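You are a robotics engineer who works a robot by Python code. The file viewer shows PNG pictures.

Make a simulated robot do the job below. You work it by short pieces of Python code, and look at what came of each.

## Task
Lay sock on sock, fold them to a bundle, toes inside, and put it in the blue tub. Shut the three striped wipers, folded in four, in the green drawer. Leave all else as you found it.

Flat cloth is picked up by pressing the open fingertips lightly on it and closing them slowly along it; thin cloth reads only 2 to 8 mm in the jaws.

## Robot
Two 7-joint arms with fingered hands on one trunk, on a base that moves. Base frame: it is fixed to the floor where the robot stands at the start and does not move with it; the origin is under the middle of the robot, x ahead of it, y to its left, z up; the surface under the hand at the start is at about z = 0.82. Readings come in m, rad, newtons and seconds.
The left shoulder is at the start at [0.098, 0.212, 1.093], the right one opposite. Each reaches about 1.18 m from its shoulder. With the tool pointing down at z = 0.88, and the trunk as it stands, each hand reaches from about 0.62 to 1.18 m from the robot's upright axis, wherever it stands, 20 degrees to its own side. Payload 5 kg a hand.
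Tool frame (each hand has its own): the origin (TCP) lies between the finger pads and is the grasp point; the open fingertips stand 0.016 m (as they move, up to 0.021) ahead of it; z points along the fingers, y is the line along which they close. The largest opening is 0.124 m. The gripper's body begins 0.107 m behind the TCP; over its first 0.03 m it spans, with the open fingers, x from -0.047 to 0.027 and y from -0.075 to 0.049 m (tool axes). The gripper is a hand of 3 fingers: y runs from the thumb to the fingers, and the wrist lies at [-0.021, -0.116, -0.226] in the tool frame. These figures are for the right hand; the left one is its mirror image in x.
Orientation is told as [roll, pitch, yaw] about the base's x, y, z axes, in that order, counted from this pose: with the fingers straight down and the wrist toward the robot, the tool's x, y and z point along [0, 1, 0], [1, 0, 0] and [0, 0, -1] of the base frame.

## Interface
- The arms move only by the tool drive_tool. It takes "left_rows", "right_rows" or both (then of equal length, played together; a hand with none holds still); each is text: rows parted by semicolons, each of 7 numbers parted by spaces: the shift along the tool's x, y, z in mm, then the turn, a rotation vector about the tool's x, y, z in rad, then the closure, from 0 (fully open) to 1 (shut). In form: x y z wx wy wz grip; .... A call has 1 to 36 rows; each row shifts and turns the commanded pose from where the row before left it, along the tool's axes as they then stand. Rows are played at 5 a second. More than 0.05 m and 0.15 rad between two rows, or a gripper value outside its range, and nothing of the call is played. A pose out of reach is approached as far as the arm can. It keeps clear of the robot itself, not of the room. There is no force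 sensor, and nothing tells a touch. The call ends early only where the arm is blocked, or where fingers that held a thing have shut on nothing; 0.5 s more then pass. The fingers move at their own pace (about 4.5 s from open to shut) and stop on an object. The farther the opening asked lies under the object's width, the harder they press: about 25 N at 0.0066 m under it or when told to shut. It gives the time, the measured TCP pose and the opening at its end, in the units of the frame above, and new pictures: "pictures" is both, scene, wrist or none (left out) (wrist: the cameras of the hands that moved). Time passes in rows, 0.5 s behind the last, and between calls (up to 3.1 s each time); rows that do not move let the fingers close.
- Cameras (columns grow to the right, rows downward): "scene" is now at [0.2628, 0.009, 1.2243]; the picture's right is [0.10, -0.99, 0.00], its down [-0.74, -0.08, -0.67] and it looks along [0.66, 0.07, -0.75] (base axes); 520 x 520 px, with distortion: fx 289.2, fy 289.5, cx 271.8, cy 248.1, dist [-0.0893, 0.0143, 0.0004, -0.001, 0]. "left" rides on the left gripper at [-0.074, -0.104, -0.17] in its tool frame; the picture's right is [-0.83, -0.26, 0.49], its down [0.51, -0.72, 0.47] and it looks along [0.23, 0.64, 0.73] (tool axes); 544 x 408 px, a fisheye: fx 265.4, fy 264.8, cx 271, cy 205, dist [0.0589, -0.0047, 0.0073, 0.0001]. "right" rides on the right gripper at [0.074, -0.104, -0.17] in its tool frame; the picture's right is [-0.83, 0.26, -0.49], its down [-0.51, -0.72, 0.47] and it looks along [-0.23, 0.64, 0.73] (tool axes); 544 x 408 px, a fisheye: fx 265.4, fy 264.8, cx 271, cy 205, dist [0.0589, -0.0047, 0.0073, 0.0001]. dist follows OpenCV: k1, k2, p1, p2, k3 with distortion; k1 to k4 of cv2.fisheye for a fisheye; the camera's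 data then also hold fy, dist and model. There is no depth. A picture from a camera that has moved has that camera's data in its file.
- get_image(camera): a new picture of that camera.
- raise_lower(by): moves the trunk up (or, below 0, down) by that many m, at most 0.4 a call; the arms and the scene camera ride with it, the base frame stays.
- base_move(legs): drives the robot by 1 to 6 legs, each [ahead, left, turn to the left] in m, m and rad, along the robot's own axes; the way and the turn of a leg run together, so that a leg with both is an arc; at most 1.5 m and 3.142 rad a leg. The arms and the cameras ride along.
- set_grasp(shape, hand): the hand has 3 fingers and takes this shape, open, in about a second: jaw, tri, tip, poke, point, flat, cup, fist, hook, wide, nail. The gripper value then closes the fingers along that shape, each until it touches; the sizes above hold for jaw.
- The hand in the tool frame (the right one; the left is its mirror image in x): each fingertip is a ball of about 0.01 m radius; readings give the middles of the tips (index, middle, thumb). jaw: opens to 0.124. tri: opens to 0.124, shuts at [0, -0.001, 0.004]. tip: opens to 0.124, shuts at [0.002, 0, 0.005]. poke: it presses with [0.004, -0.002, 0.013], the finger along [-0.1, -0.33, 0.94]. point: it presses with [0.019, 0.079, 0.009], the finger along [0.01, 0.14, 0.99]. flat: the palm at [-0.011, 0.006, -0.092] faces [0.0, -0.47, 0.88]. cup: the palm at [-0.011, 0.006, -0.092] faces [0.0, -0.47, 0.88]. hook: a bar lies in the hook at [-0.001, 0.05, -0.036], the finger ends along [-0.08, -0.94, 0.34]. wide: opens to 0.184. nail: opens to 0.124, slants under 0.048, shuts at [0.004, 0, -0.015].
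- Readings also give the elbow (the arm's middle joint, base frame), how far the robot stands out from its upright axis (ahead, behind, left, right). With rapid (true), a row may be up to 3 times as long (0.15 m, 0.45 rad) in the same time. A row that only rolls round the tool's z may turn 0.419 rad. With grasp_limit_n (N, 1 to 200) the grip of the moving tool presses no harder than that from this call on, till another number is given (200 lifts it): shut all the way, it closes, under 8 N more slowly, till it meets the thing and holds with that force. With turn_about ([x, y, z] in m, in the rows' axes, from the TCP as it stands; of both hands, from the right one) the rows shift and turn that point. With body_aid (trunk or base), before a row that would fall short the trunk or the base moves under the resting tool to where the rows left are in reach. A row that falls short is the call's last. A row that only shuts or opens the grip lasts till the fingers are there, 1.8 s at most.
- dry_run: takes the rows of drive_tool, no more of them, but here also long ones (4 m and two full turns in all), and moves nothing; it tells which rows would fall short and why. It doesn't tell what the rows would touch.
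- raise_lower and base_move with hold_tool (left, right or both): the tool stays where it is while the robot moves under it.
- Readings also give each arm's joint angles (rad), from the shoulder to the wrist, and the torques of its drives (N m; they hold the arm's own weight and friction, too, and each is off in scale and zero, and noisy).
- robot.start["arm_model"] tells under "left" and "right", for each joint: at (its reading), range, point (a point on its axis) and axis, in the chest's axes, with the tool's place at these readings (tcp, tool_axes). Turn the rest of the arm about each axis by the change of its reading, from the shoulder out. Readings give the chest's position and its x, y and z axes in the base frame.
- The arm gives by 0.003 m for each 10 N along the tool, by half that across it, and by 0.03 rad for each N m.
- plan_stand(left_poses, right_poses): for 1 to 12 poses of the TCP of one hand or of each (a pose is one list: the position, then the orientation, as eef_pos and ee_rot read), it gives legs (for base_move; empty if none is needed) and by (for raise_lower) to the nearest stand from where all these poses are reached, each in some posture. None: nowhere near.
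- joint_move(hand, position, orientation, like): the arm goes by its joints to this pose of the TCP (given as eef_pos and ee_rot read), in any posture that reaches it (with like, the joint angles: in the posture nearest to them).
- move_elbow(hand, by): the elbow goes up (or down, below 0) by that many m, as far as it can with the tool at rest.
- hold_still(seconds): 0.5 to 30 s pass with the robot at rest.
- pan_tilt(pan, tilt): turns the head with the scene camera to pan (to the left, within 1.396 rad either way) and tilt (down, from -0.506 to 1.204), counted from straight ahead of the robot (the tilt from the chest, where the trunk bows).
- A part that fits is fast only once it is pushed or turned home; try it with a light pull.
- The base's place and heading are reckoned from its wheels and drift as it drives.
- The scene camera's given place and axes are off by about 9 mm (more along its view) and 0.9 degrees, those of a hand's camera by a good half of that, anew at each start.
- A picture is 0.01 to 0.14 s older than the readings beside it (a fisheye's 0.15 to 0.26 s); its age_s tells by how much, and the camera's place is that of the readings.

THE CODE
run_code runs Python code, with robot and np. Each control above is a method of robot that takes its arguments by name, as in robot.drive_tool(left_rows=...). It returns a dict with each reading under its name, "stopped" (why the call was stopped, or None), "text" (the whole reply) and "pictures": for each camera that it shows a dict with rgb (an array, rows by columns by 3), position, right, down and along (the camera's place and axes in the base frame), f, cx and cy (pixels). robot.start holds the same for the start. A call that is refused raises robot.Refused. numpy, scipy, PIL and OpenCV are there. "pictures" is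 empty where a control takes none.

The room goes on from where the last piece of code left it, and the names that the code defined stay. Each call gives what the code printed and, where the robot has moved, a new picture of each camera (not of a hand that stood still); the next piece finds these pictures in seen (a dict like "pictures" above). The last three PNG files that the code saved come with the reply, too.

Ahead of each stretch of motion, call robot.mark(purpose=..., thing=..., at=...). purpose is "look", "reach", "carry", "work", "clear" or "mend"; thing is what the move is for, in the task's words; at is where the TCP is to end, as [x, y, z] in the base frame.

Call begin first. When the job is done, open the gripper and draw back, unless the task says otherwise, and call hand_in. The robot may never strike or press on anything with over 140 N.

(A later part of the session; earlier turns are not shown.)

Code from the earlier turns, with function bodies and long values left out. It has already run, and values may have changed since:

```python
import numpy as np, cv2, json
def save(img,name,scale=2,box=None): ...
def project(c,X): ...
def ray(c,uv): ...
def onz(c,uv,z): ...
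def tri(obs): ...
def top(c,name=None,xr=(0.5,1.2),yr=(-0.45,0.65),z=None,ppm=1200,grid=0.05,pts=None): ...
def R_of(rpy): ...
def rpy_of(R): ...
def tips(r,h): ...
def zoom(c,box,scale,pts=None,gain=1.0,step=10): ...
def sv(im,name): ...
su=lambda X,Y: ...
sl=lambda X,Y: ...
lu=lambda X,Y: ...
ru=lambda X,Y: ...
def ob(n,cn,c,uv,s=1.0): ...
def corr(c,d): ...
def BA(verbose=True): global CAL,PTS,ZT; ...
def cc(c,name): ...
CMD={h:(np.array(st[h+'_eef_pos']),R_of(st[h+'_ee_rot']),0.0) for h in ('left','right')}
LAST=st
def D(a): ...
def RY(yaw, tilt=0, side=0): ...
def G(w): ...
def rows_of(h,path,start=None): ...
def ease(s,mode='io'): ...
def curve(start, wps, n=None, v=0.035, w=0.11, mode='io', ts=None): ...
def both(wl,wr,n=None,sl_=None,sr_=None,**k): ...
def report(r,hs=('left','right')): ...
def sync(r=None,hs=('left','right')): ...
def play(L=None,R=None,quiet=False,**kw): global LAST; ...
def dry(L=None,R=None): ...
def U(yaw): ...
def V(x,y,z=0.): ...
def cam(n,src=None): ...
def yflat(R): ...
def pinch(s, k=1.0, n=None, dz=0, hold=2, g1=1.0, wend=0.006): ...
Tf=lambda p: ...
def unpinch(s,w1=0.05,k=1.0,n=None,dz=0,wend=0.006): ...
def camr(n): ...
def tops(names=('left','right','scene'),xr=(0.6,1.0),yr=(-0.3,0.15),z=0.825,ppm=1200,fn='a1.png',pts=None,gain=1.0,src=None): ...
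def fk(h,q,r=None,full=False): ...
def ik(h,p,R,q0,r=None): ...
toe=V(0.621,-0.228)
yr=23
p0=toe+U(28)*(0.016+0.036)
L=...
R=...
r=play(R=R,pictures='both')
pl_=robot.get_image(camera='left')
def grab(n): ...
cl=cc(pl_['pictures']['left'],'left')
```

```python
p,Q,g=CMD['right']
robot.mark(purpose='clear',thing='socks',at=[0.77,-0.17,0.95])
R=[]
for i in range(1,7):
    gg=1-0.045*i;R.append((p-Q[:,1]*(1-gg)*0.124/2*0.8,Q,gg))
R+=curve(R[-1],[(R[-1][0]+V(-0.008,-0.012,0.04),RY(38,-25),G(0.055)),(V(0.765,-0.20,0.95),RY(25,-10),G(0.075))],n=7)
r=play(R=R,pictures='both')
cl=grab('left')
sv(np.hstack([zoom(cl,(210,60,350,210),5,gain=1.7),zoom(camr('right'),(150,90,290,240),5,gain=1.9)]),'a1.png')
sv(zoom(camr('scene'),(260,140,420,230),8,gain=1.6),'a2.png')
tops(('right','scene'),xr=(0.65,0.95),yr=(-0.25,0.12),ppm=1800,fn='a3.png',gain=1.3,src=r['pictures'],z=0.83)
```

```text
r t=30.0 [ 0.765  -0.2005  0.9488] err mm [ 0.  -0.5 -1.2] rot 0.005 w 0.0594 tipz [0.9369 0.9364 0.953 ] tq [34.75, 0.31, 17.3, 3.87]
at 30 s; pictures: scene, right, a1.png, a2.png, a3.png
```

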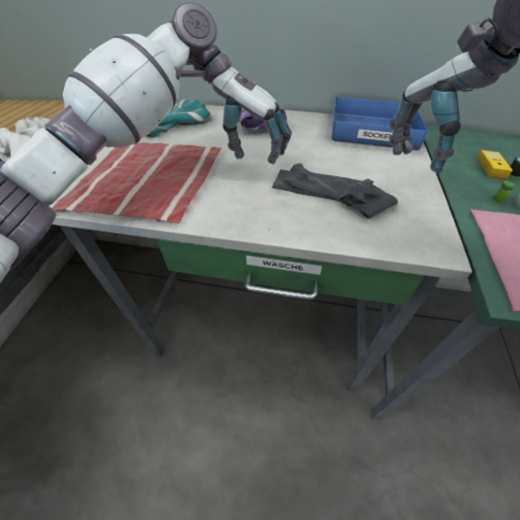

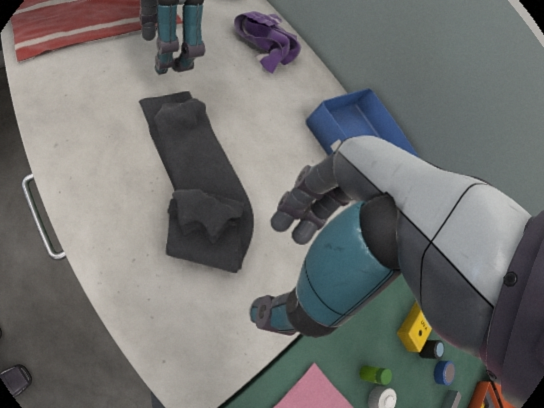

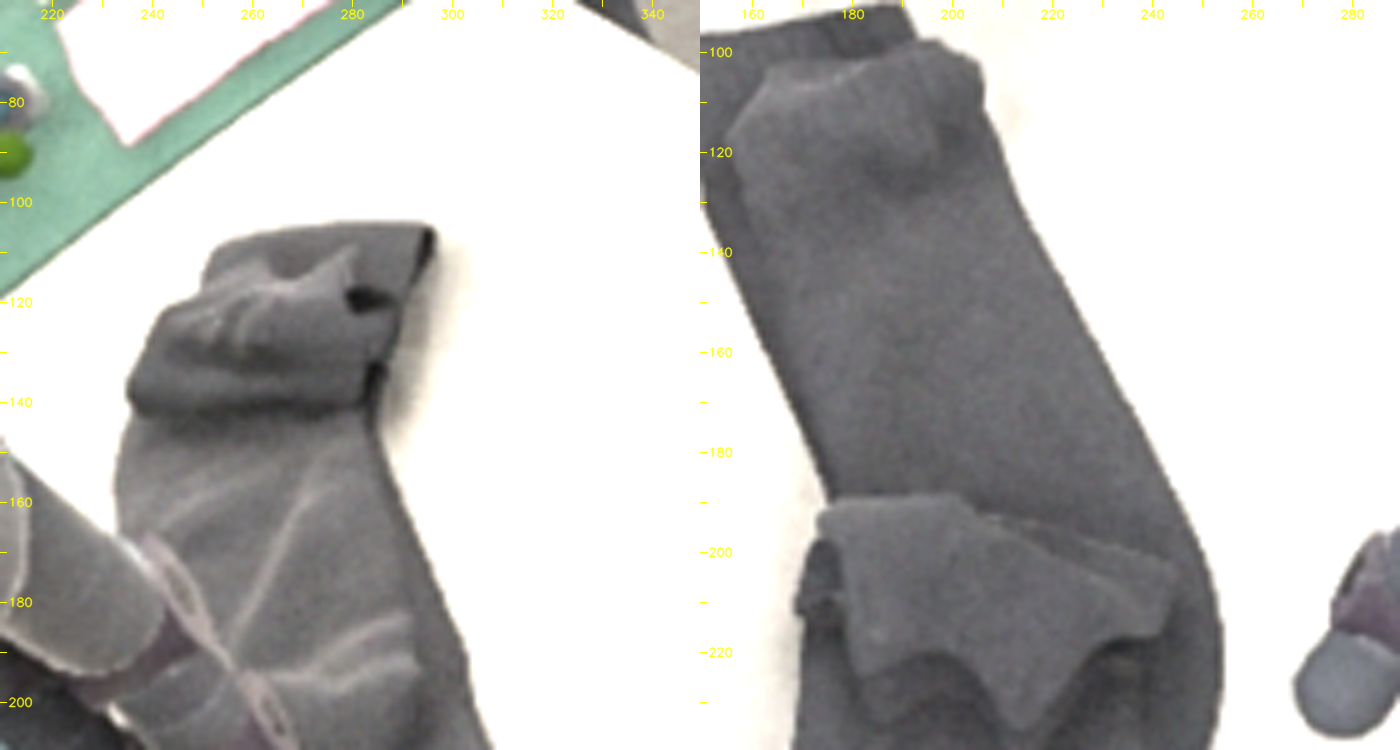

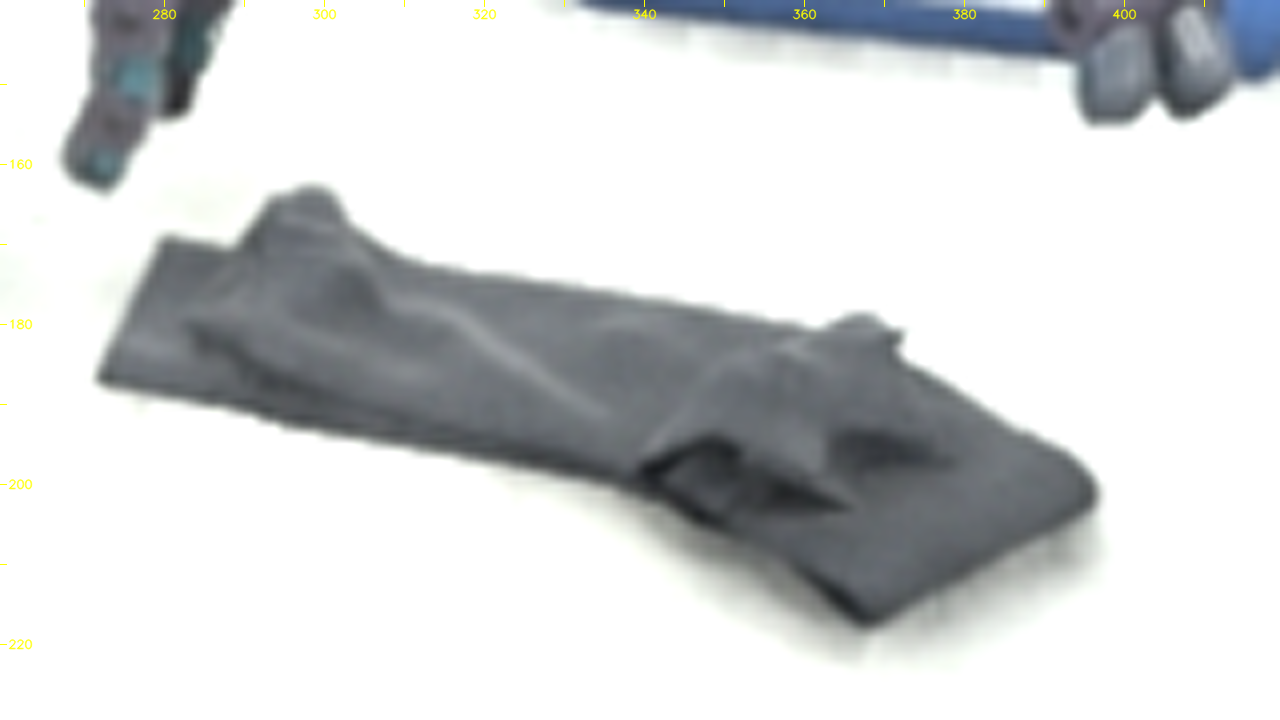

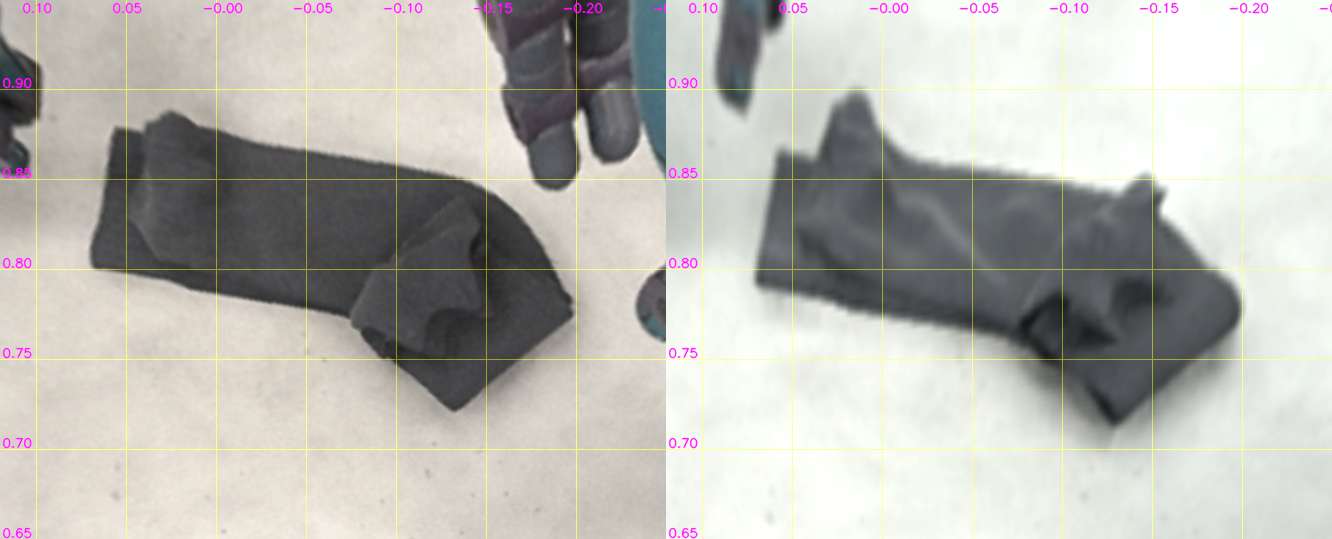

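```python
qf=np.array(LAST['right_joint angles']);qn=qf.copy();qn[4]+=np.pi;qn[5]*=-1;qn[6]+=np.pi
print(qf,qn,LAST['left_joint angles'])
for nm,p,Q in [('wait',V(0.80,-0.36,1.0),RY(-10)),('bundle',V(0.78,-0.13,0.845),RY(-38,2)),('tub',V(1.10,-0.2,0.87),RY(-20,20)),('y0',V(0.8,0.1,0.84),RY(0)),('y0t',V(0.72,0.0,0.85),RY(0,40)),('y0t-',V(0.9,0.0,0.85),RY(0,-35)),('y90',V(0.8,0.0,0.84),RY(80)),('hi',V(0.8,0.0,1.15),RY(0,45)),('hor',V(0.8,0.0,0.95),RY(70,70))]:
    a=ik('right',p,Q,qf);b=ik('right',p,Q,qn)
    print(nm,a[0].round(2),round(a[1],3),'|',b[0].round(2),round(b[1],3))
```

```text
[ 2.121  0.911 -1.246  1.834 -1.765  1.412 -2.674] [ 2.121   0.911  -1.246   1.834   1.3766 -1.412   0.4676] [1.848, 0.525, -0.901, 1.274, 1.714, -1.585, -1.018]
wait [ 2.15  1.09 -1.21  1.83 -2.01  1.47 -2.27] 0.0 | [ 2.15  1.09 -1.21  1.83  1.13 -1.47  0.87] 0.0
bundle [ 1.97  0.65 -1.34  1.92 -2.39  1.9  -1.41] 0.0 | [ 1.97  0.65 -1.34  1.92  0.75 -1.9   1.73] 0.0
tub [ 2.05  0.45 -1.39  1.1  -2.63  1.11 -1.96] 0.0 | [ 2.05  0.45 -1.39  1.1   0.51 -1.11  1.18] 0.0
y0 [ 2.01  0.35 -1.39  1.72 -2.36  1.56 -1.83] 0.0 | [ 2.01  0.35 -1.39  1.72  0.78 -1.56  1.31] 0.0
y0t [ 2.69  0.25 -2.45  2.27 -2.86  1.57 -0.68] 0.0 | [ 1.7   0.62 -1.41  2.27 -0.18 -1.62  1.43] 0.0
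y0t- [ 2.13  0.21 -1.38  0.91 -1.76  1.64 -2.45] 0.0 | [ 2.13  0.21 -1.38  0.92  1.39 -1.64  0.69] 0.0
y90 [ 2.72  0.47 -2.36  1.85 -1.57  0.26 -3.  ] 0.04 | [ 1.9   0.56 -1.17  1.55  1.61 -1.22 -0.51] 0.0
hi [ 2.16  0.56 -1.2   2.11 -2.85  1.61 -1.89] 0.0 | [ 2.16  0.56 -1.2   2.11  0.29 -1.61  1.26] 0.0
hor [ 1.93  0.86 -1.55  1.71 -2.43 -0.58 -2.46] 0.0 | [ 1.93  0.86 -1.55  1.71  0.71  0.58  0.68] 0.0
at 30 s; pictures: none, as the robot has not moved
```

```python
yl=-101
p0=V(0.840,0.064)+U(yl)*(0.008+0.0375)
robot.mark(purpose='reach',thing='cuffs of both socks',at=[float(p0[0]),float(p0[1]),0.833])
L,R=both([(p0+V(0.002,0.012,0.872),RY(yl,3),G(0.055)),(p0+V(0,0,0.85),RY(yl,4),None),(p0+V(0,0,0.833),RY(yl,4),None)],
         [(V(0.80,-0.37,0.99),RY(-15,0),G(0.11))],n=9)
r=play(L,R,pictures='both')
tops(('left',),xr=(0.7,0.95),yr=(-0.2,0.12),ppm=2400,fn='a3.png',gain=1.3,src=r['pictures'],z=0.825,pts=tips(r,'left'))
```

```text
l t=32.5 [0.8312 0.0203 0.8344] err mm [-0.1  1.   1.4] rot 0.005 w 0.0548 tipz [0.8317 0.8314 0.8289] tq [49.6, 3.78, 13.34, 5.52]
r t=32.5 [ 0.7998 -0.3706  0.9894] err mm [-0.2 -0.6 -0.6] rot 0.005 w 0.1105 tipz [0.9844 0.9838 0.9854] tq [30.96, 0.32, 16.89, 3.87]
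at 32 s; pictures: scene, right, left, a3.png
```

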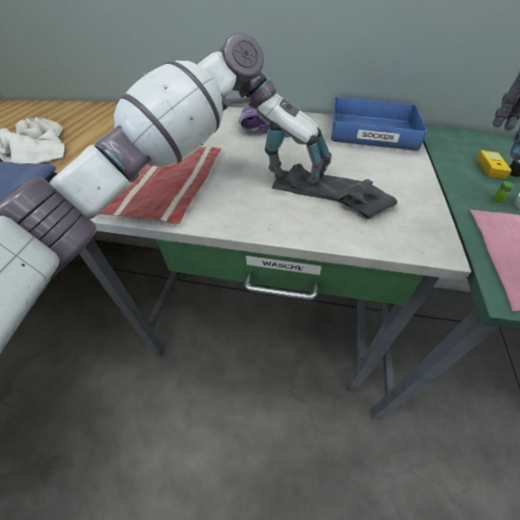

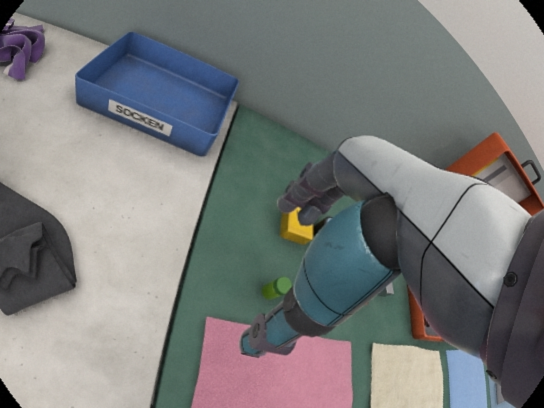

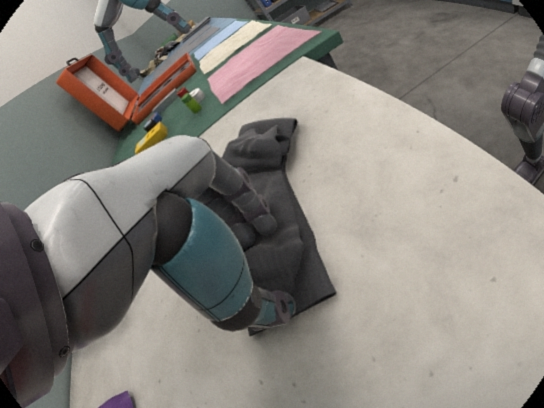

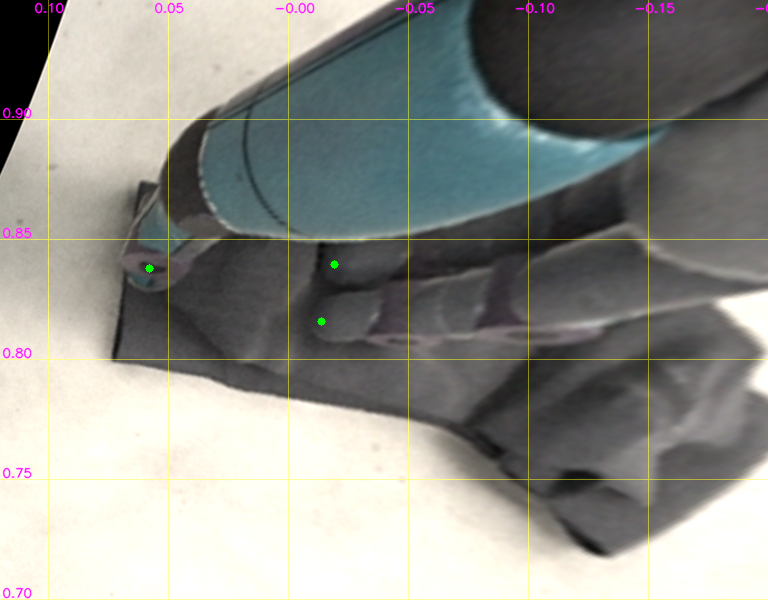

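```python
L=pinch(CMD['left'],0.8,n=12,dz=-0.0015)
r=play(L);print(r['left_fingertips'])
robot.mark(purpose='work',thing='socks: fold the cuffs over the toes',at=[0.768,-0.135,0.87])
p=CMD['left'][0]
L=curve(CMD['left'],[(p+V(-0.002,-0.010,0.04),RY(-103,0),None),(V(0.815,-0.045,0.90),RY(-109,-8),None)],n=6)
r=play(L)
```

```text
l t=35.8 [0.8275 0.0005 0.833 ] err mm [-0.1  0.4  1.5] rot 0.003 w 0.0046 tipz [0.8287 0.8298 0.8312] tq [49.03, 0.87, 12.07, 6.22]
[[-0.0092, 0.0142, 0.0053], [0.0148, 0.0082, 0.0038], [-0.0028, -0.0079, 0.0013]]
l t=37.6 [ 0.8152 -0.0439  0.9001] err mm [0.2 1.1 0.1] rot 0.005 w 0.0046 tipz [0.892  0.8965 0.8999] tq [52.95, -0.47, 14.43, 4.6]
at 38 s; pictures: scene, left
```

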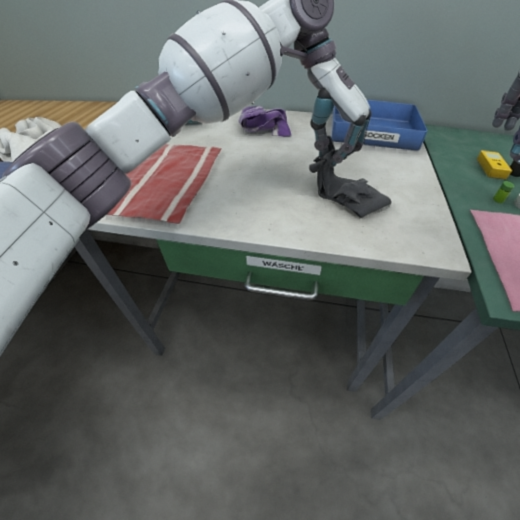

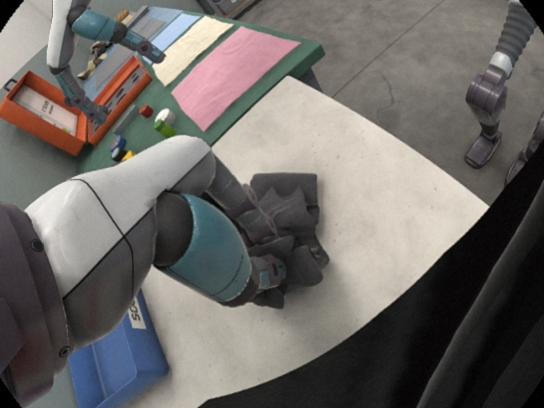

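```python
cr=grab('right')
sv(np.hstack([zoom(cam('left'),(220,160,350,320),5,gain=1.7),zoom(cr,(0,140,130,300),5,gain=1.9)]),'a1.png')
sv(zoom(cam('scene'),(290,140,420,230),8,gain=1.6),'a2.png')
tops(('left','scene'),xr=(0.65,0.95),yr=(-0.25,0.05),ppm=1800,fn='a3.png',gain=1.3,z=0.835)
```

```text
at 38 s; pictures: a1.png, a2.png, a3.png
```

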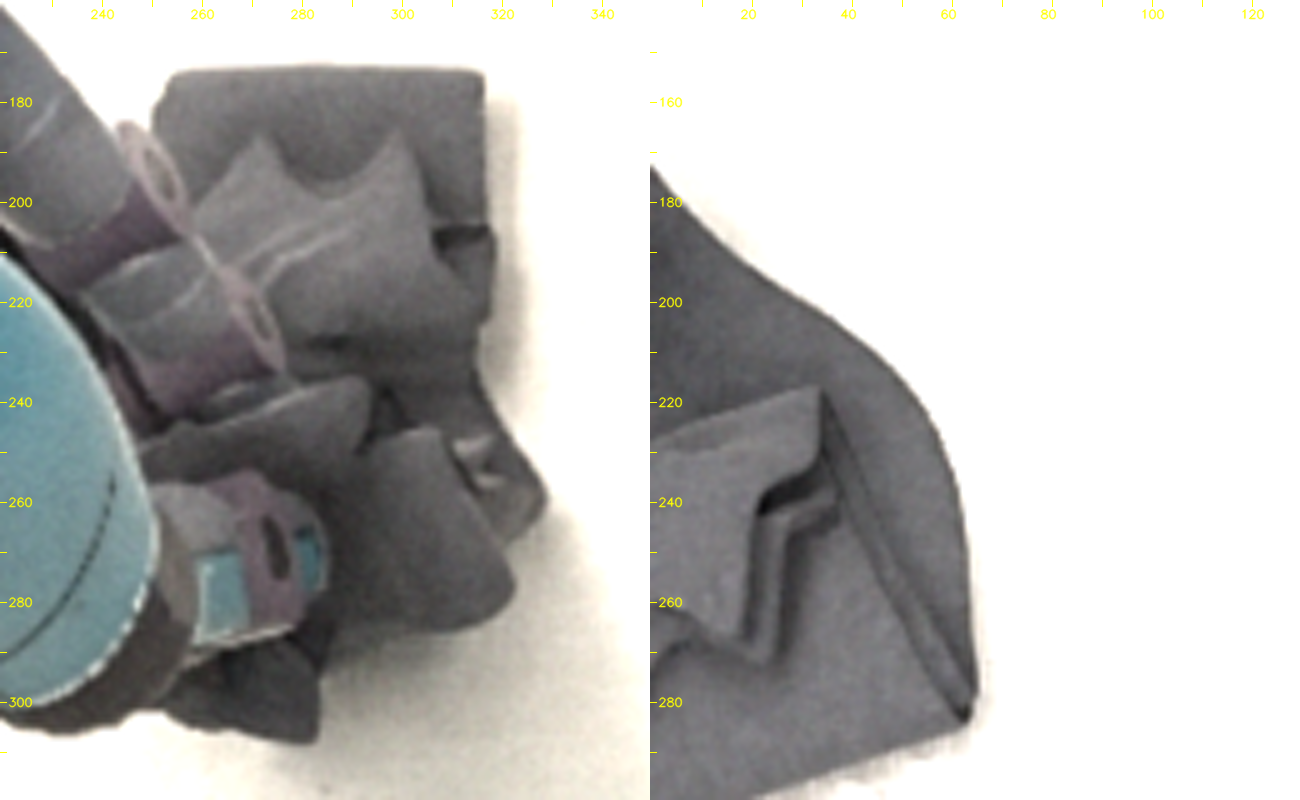

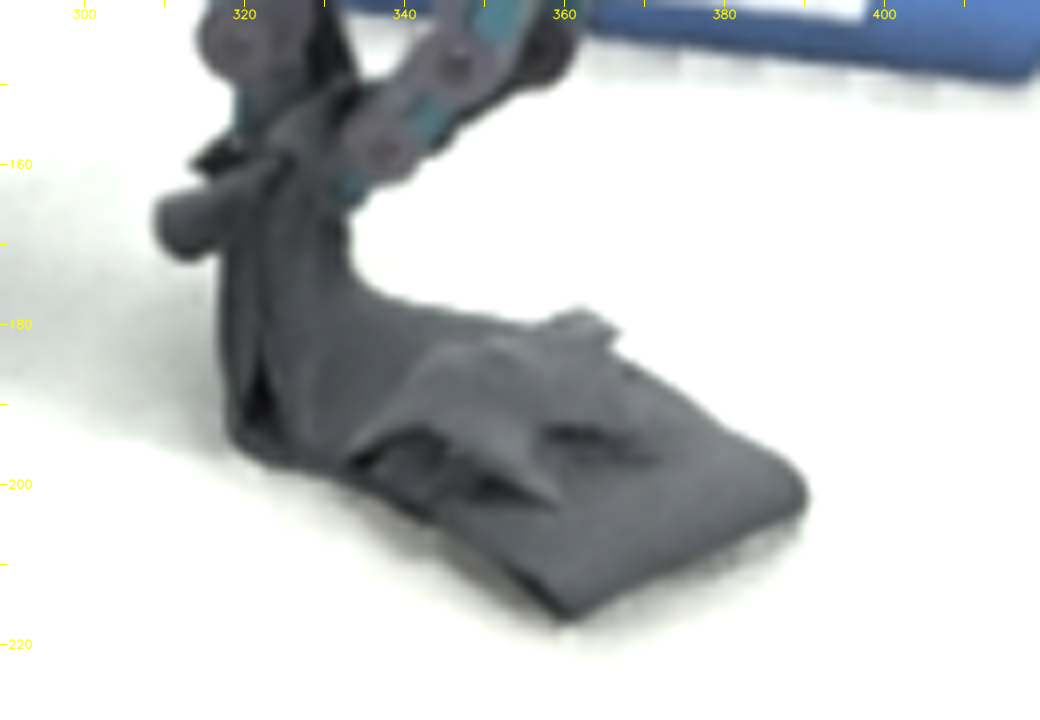

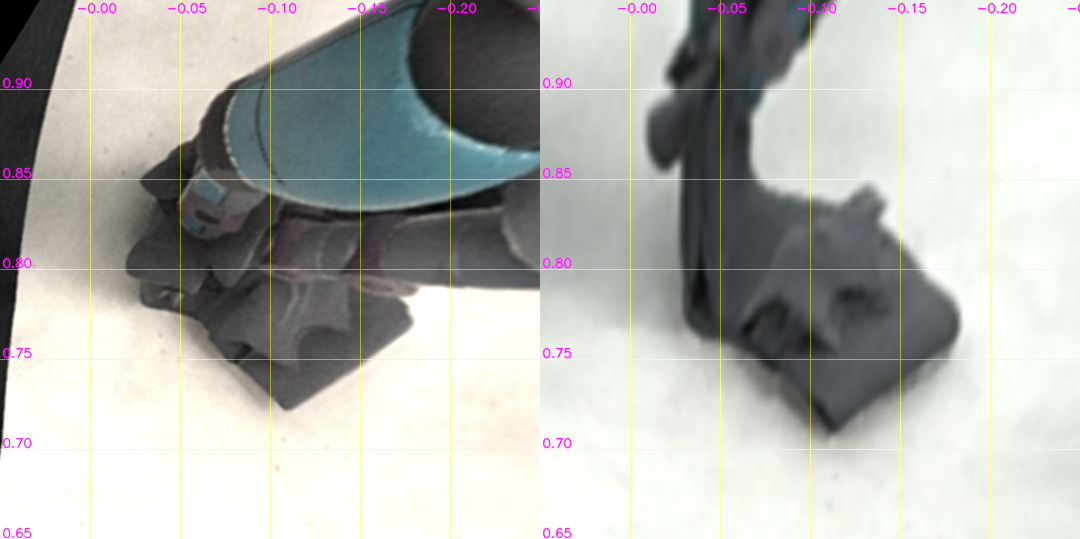

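```python
L=curve(CMD['left'],[(V(0.79,-0.088,0.903),RY(-118,-18),None),(V(0.766,-0.122,0.887),RY(-126,-27),None),(V(0.759,-0.131,0.868),RY(-128,-30),None)],n=8)
r=play(L,pictures='both')
cr=grab('right')
sv(np.hstack([zoom(camr('left'),(220,180,370,340),5,gain=1.7),zoom(cr,(0,160,130,320),5,gain=1.9)]),'a1.png')
sv(zoom(camr('scene'),(290,140,420,230),8,gain=1.6),'a2.png')
```

```text
l t=39.7 [ 0.7595 -0.1302  0.8678] err mm [ 0.5  0.8 -0.2] rot 0.005 w 0.0032 tipz [0.8559 0.861  0.8706] tq [50.08, -3.28, 15.85, 1.98]
at 40 s; pictures: scene, left, a1.png, a2.png
```

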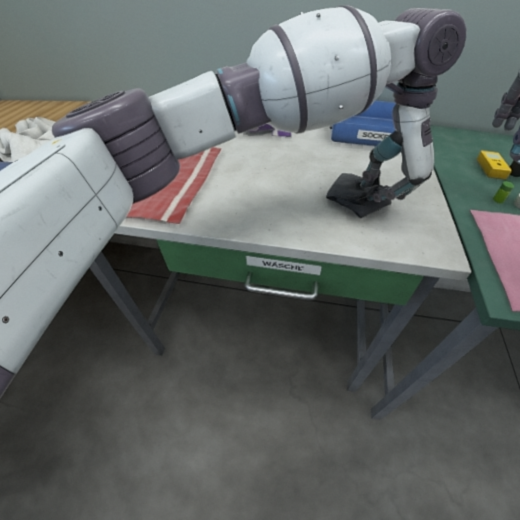

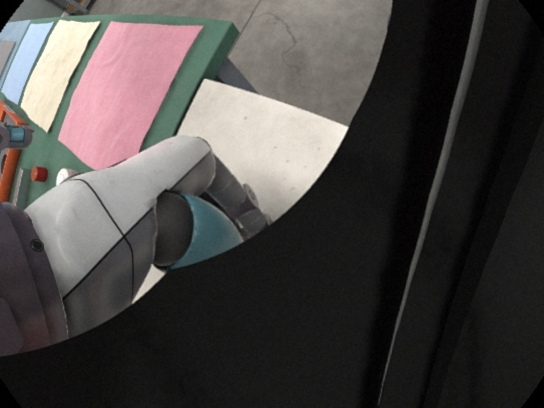

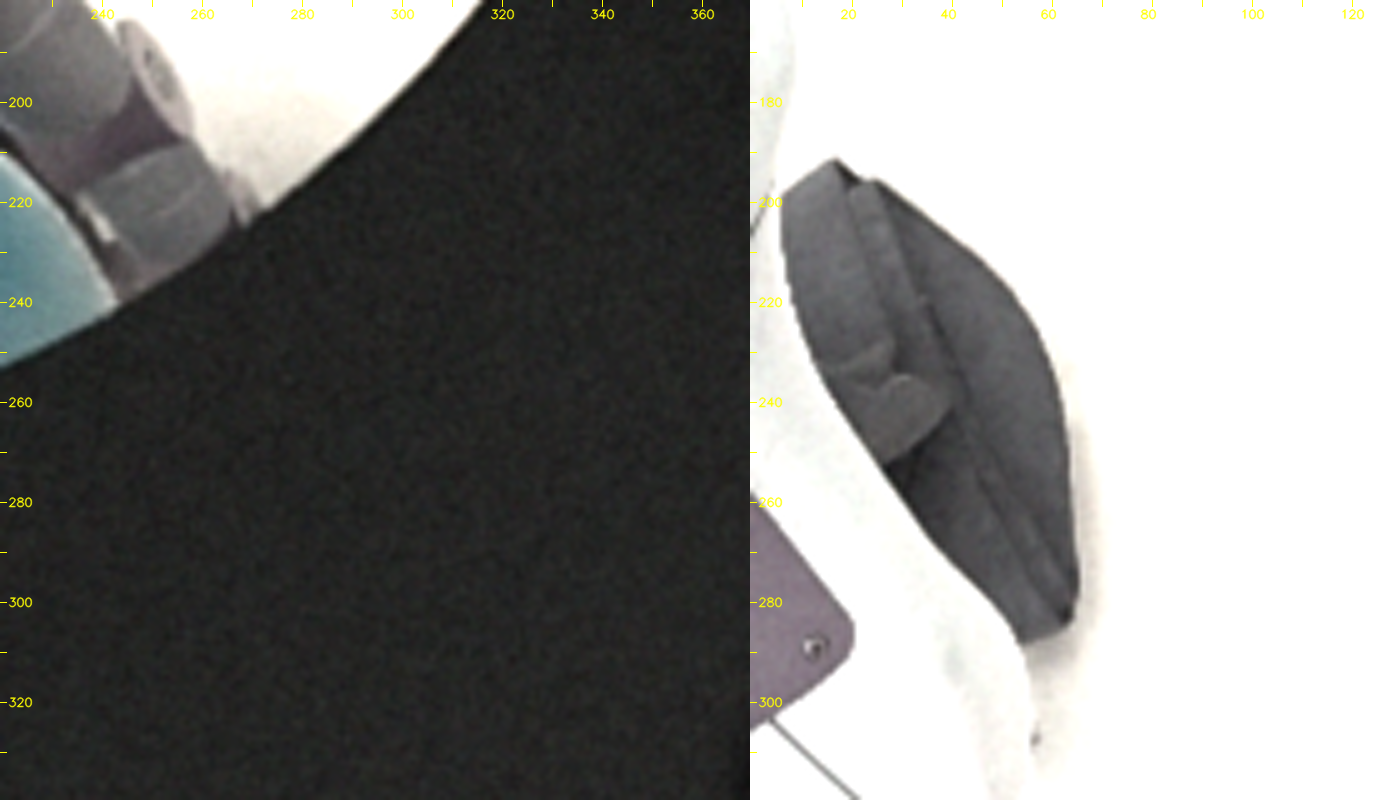

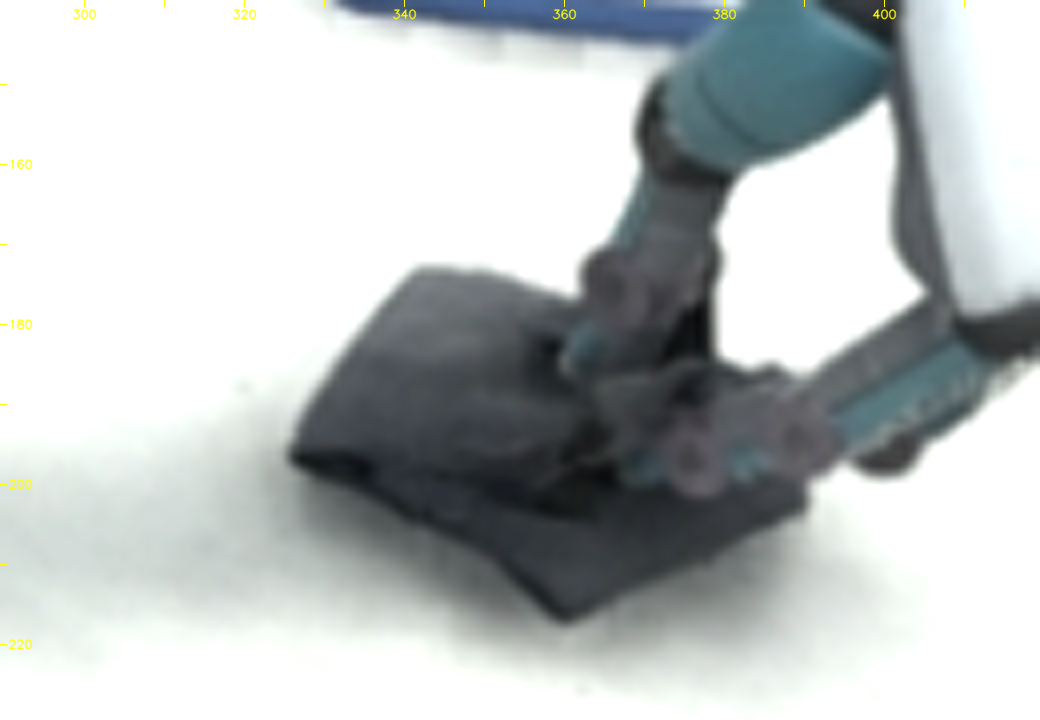

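```python
p,Q,g=CMD['left']
robot.mark(purpose='clear',thing='sock bundle',at=[0.82,0.16,0.97])
L=[]
for i in range(1,7):
    gg=1-0.045*i;L.append((p-Q[:,1]*(1-gg)*0.124/2*0.5+V(0,0,-0.0005*i),Q,gg))
L+=curve(L[-1],[(L[-1][0]+V(-0.012,-0.014,0.04),RY(-126,-26),G(0.05)),(V(0.77,-0.10,0.96),RY(-105,-10),G(0.05)),(V(0.82,0.16,0.98),RY(-45,0),G(0.05))],n=16)
r=play(L,pictures='both')
cr=grab('right')
sv(np.hstack([zoom(camr('left'),(330,30,480,190),5,gain=1.7),zoom(cr,(0,160,130,320),5,gain=1.9)]),'a1.png')
sv(zoom(camr('scene'),(290,140,420,230),8,gain=1.6),'a2.png')
tops(('left','scene'),xr=(0.65,0.95),yr=(-0.25,0.05),ppm=1800,fn='a3.png',gain=1.3,z=0.835,src=r['pictures'])
```

```text
l t=44.7 [0.8193 0.1606 0.9807] err mm [-0.7  0.6  0.7] rot 0.006 w 0.0464 tipz [0.976  0.9757 0.9769] tq [45.22, 3.43, 17.19, 2.24]
at 45 s; pictures: scene, left, a1.png, a2.png, a3.png
```

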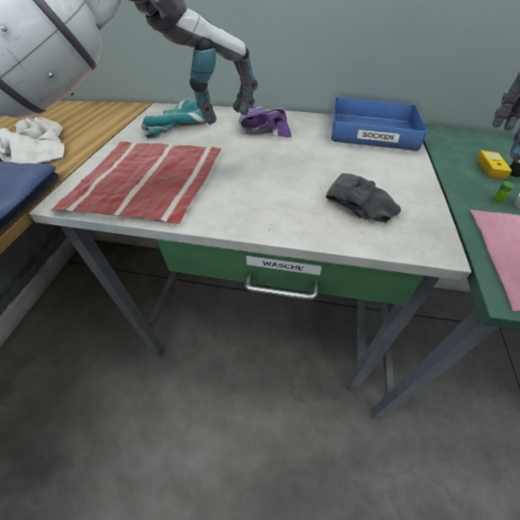

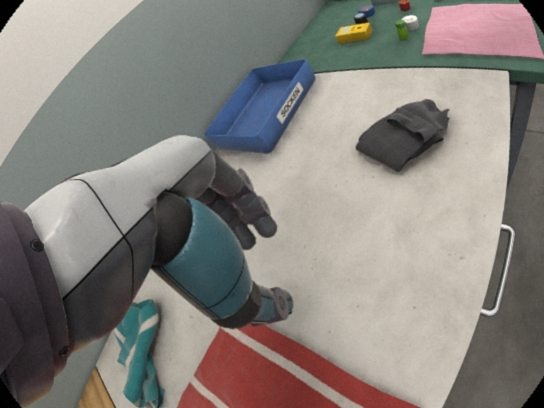

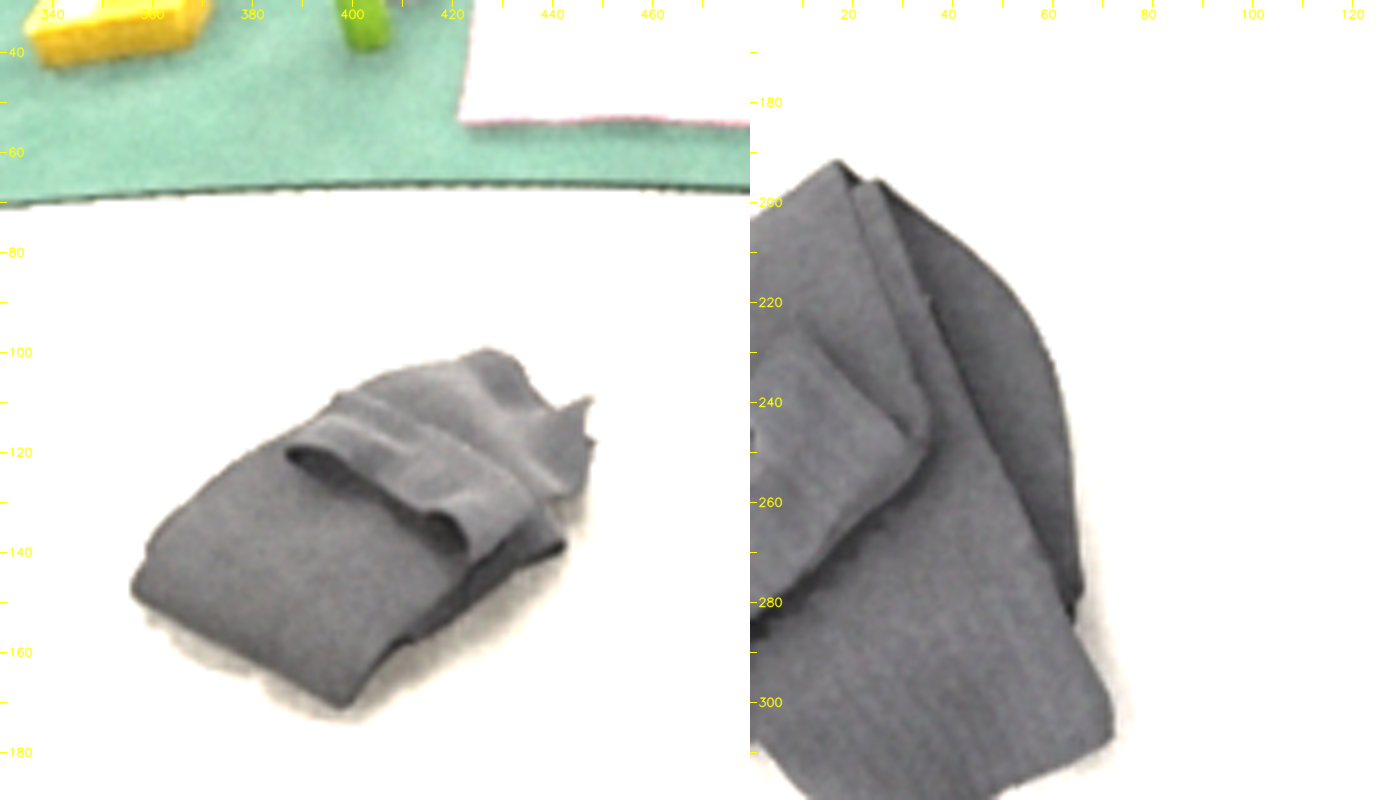

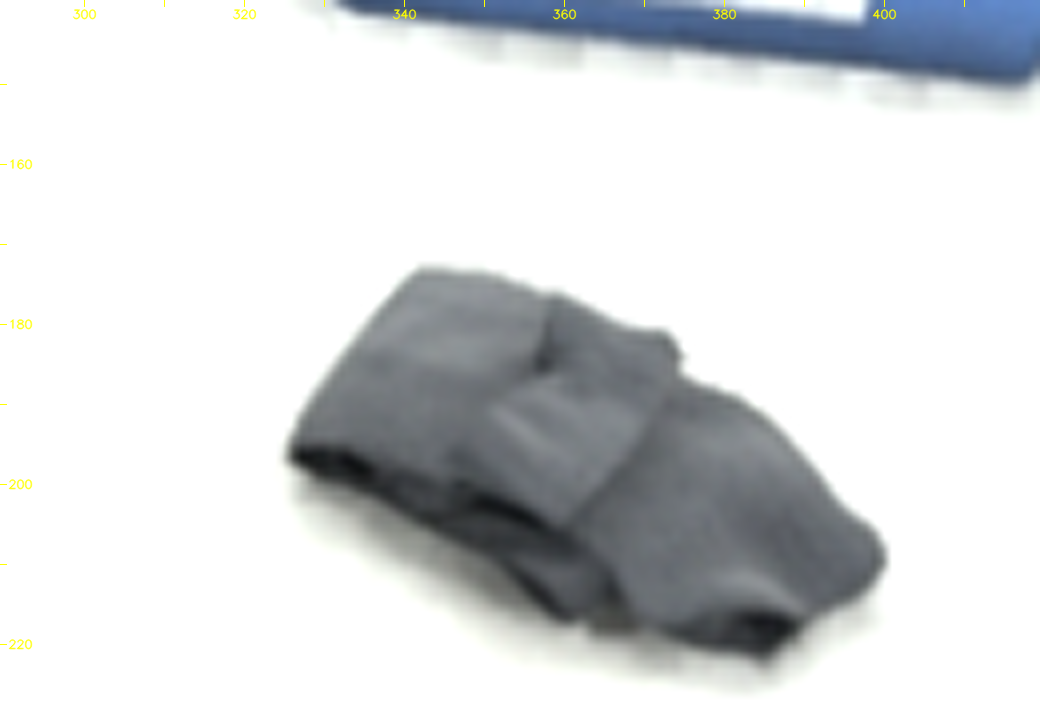

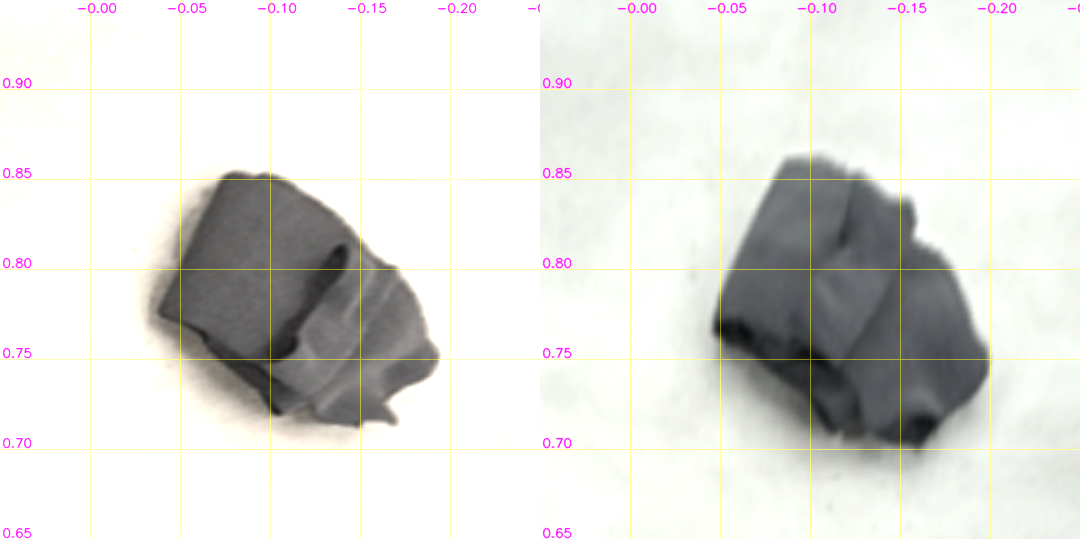

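```python
cl,cs=cam('left'),cam('scene')
l=lambda X,Y:(330+X/5-.5,30+Y/5-.5)
s=lambda X,Y:(290+X/8-.5,140+Y/8-.5)
rr=lambda X,Y:((X-750)/5-.5,160+Y/5-.5)
print('cuff edge near',tri([(cl,l(466,553)),(cs,s(448,480))]))
print('cuff edge far',tri([(cl,l(286,452)),(cs,s(552,293)),(cr,rr(800,328))]))
print('crease near',tri([(cl,l(520,503)),(cs,s(562,527))]))
print('crease far',tri([(cl,l(343,393)),(cs,s(680,345)),(cr,rr(925,455))]))
print('fold2 near',tri([(cl,l(345,706)),(cs,s(290,458))]))
print('fold2 far',tri([(cl,l(132,592)),(cs,s(418,268)),(cr,rr(837,160))]))
print('fold1 near',tri([(cl,l(565,545)),(cs,s(565,618))]))
print('inner cuff far',tri([(cl,l(490,350)),(cs,s(885,555)),(cr,rr(1112,735))]))
sv(np.hstack([zoom(cl,(345,90,465,180),7,gain=1.7),zoom(cs,(320,160,410,250),7,gain=1.7)]),'a1.png')
```

```text
cuff edge near (array([ 0.7459, -0.0851,  0.8489]), [0.0015, 0.0015])
cuff edge far (array([ 0.8051, -0.1133,  0.8636]), [0.0021, 0.002, 0.001])
crease near (array([ 0.7335, -0.112 ,  0.8448]), [0.0004, 0.0004])
crease far (array([ 0.7929, -0.1483,  0.8568]), [0.0019, 0.0039, 0.0032])
fold2 near (array([ 0.7792, -0.0477,  0.8243]), [0.0011, 0.0011])
fold2 far (array([ 0.8577, -0.084 ,  0.8323]), [0.0048, 0.0045, 0.0004])
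fold1 near (array([ 0.7209, -0.1151,  0.8253]), [0.0012, 0.0012])
inner cuff far (array([ 0.7518, -0.2031,  0.8273]), [0.0013, 0.0022, 0.0023])
at 45 s; pictures: a1.png
```

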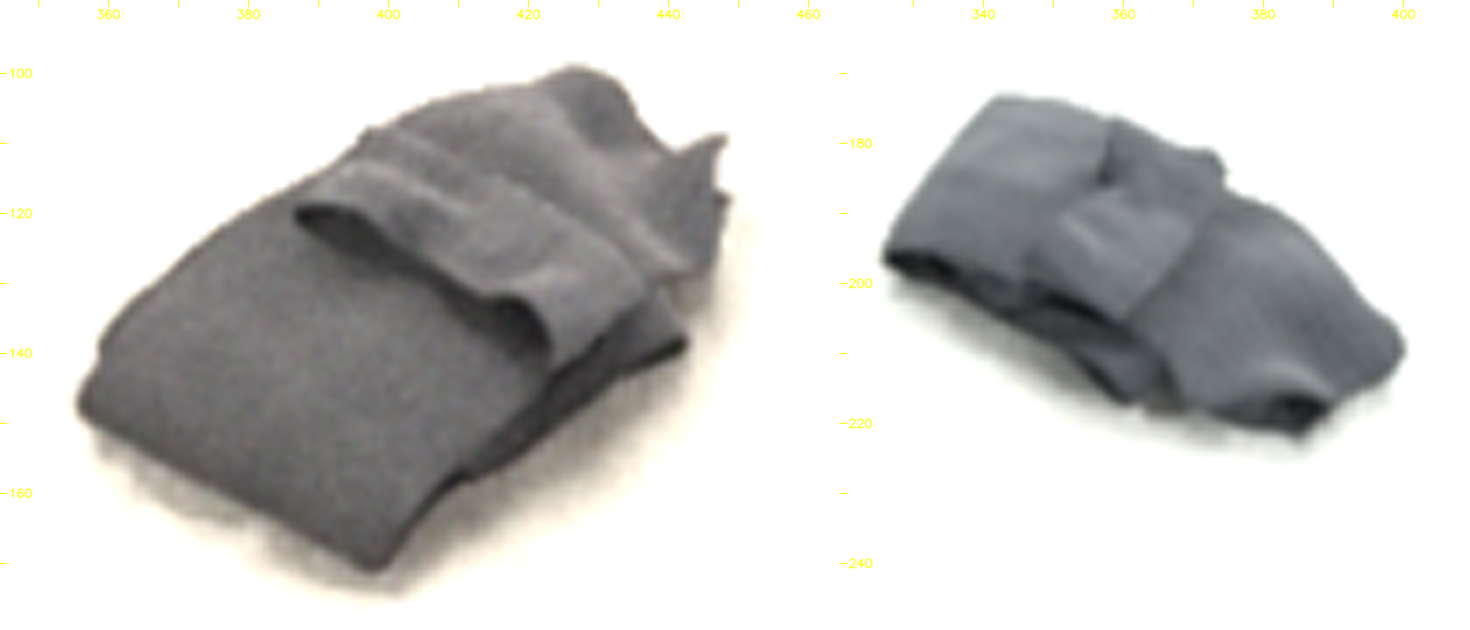

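```python
Q=RY(-28,12)
L=curve(CMD['left'],[(V(0.815,-0.015,0.885),Q,G(0.028)),(V(0.792,-0.068,0.857),Q,None)],n=10)
L+=curve(L[-1],[(V(0.768,-0.118,0.857),None,None),(V(0.742,-0.168,0.850),None,None)],n=9,mode='lin')
L+=curve(L[-1],[(V(0.735,-0.18,0.89),None,None),(V(0.76,-0.05,0.96),RY(-25,5),None),(V(0.80,0.20,0.97),RY(-10,2),G(0.05))],n=15)
dry(L)
robot.mark(purpose='work',thing='sock bundle: smooth the cuff down',at=[0.742,-0.168,0.85])
r=play(L,pictures='both')
cr=grab('right')
sv(np.hstack([zoom(camr('scene'),(310,150,420,250),7,gain=1.6),zoom(cr,(0,180,100,320),5,gain=1.9)]),'a2.png')
tops(('left','scene'),xr=(0.65,0.95),yr=(-0.25,0.05),ppm=1800,fn='a3.png',gain=1.3,z=0.835,src=r['pictures'])
```

```text
every row is in reach
left fingertips at the last pose, as now bent (base frame): [[0.832, 0.186, 0.967], [0.836, 0.21, 0.967], [0.764, 0.208, 0.965]]
l t=51.9 [0.7999 0.2007 0.97  ] err mm [-0.1  0.7 -0. ] rot 0.004 w 0.0493 tipz [0.9664 0.9662 0.9648] tq [41.54, 6.26, 17.29, 2.78]
at 52 s; pictures: scene, left, a2.png, a3.png
```

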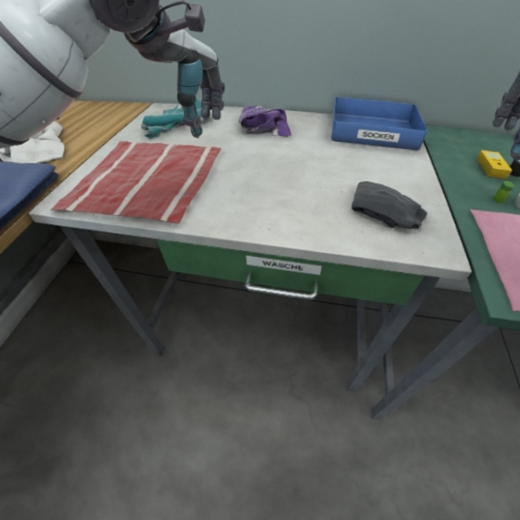

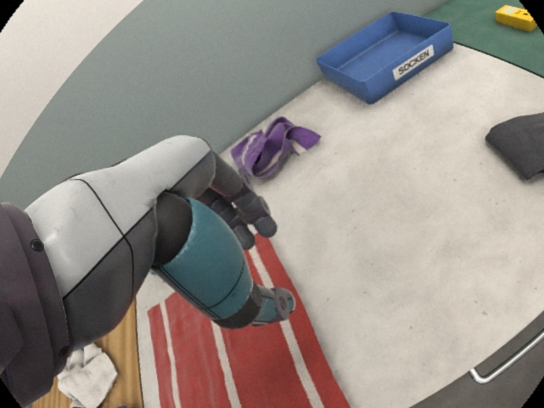

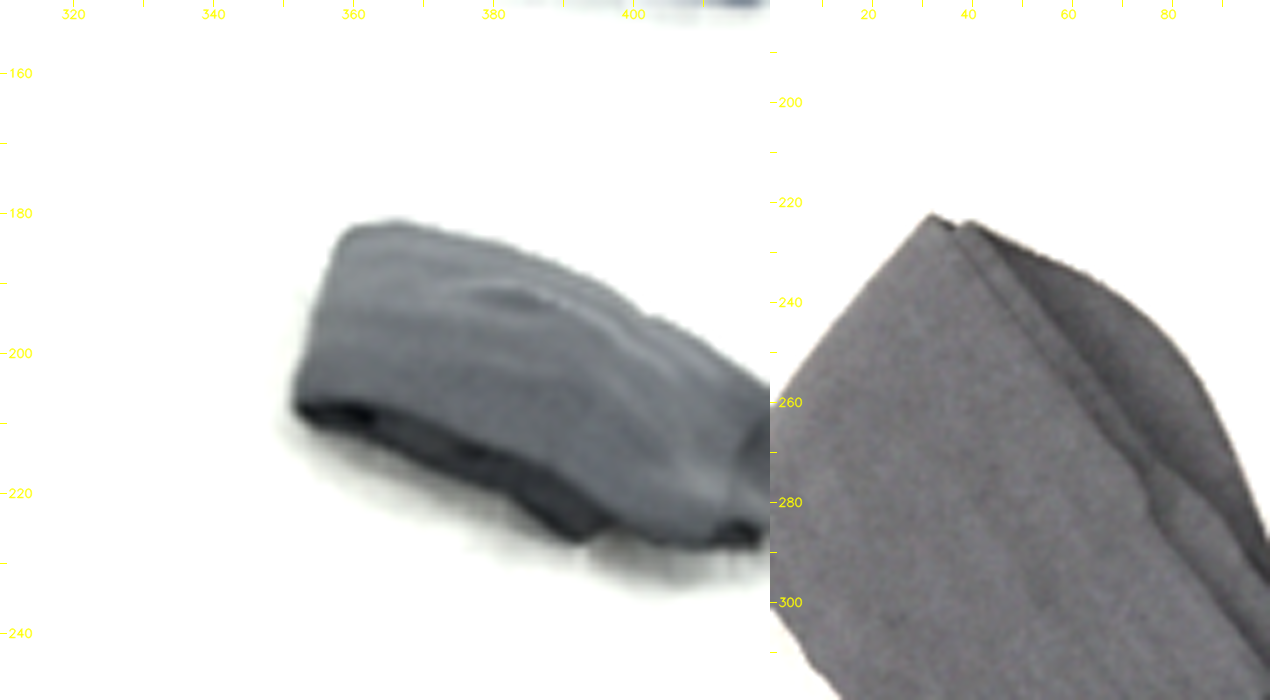

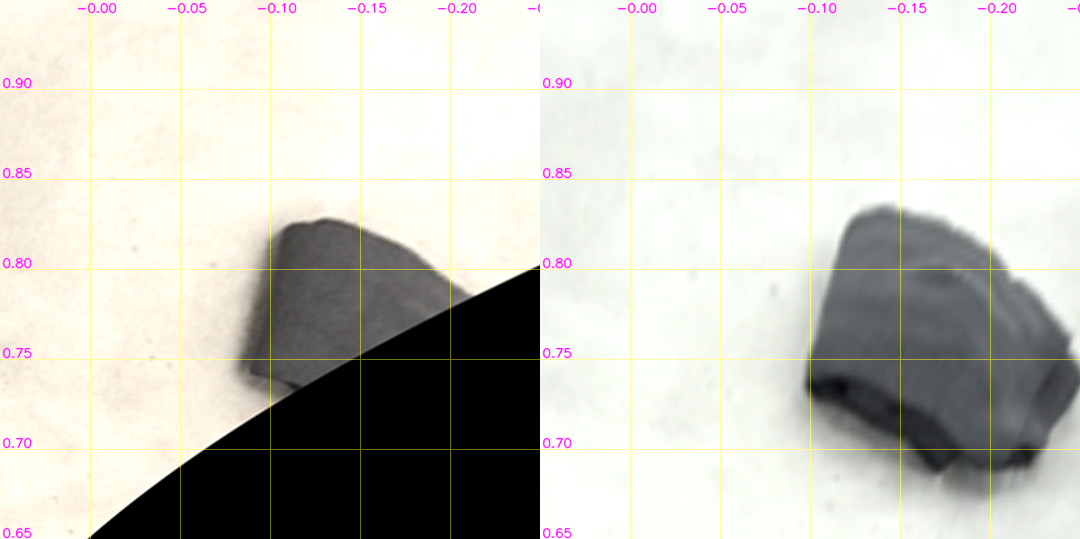

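```python
pb=V(0.760,-0.157);yb=-24
robot.mark(purpose='reach',thing='sock bundle',at=[0.76,-0.157,0.84])
R=curve(CMD['right'],[(pb+V(0.005,-0.03,0.925),RY(yb,2),0.0),(pb+V(0,0,0.885),RY(yb,2),0.0)],n=8)
r=play(R=R,pictures='both')
tops(('right','scene'),xr=(0.65,0.9),yr=(-0.28,-0.03),ppm=2400,fn='a3.png',gain=1.3,z=0.828,src=r['pictures'],pts=tips(r,'right'))
```

```text
r t=53.9 [ 0.76   -0.1569  0.8838] err mm [ 0.   0.1 -1.2] rot 0.006 w 0.123 tipz [0.882  0.8811 0.8799] tq [34.28, 1.87, 16.95, 5.23]
at 54 s; pictures: scene, right, a3.png
```

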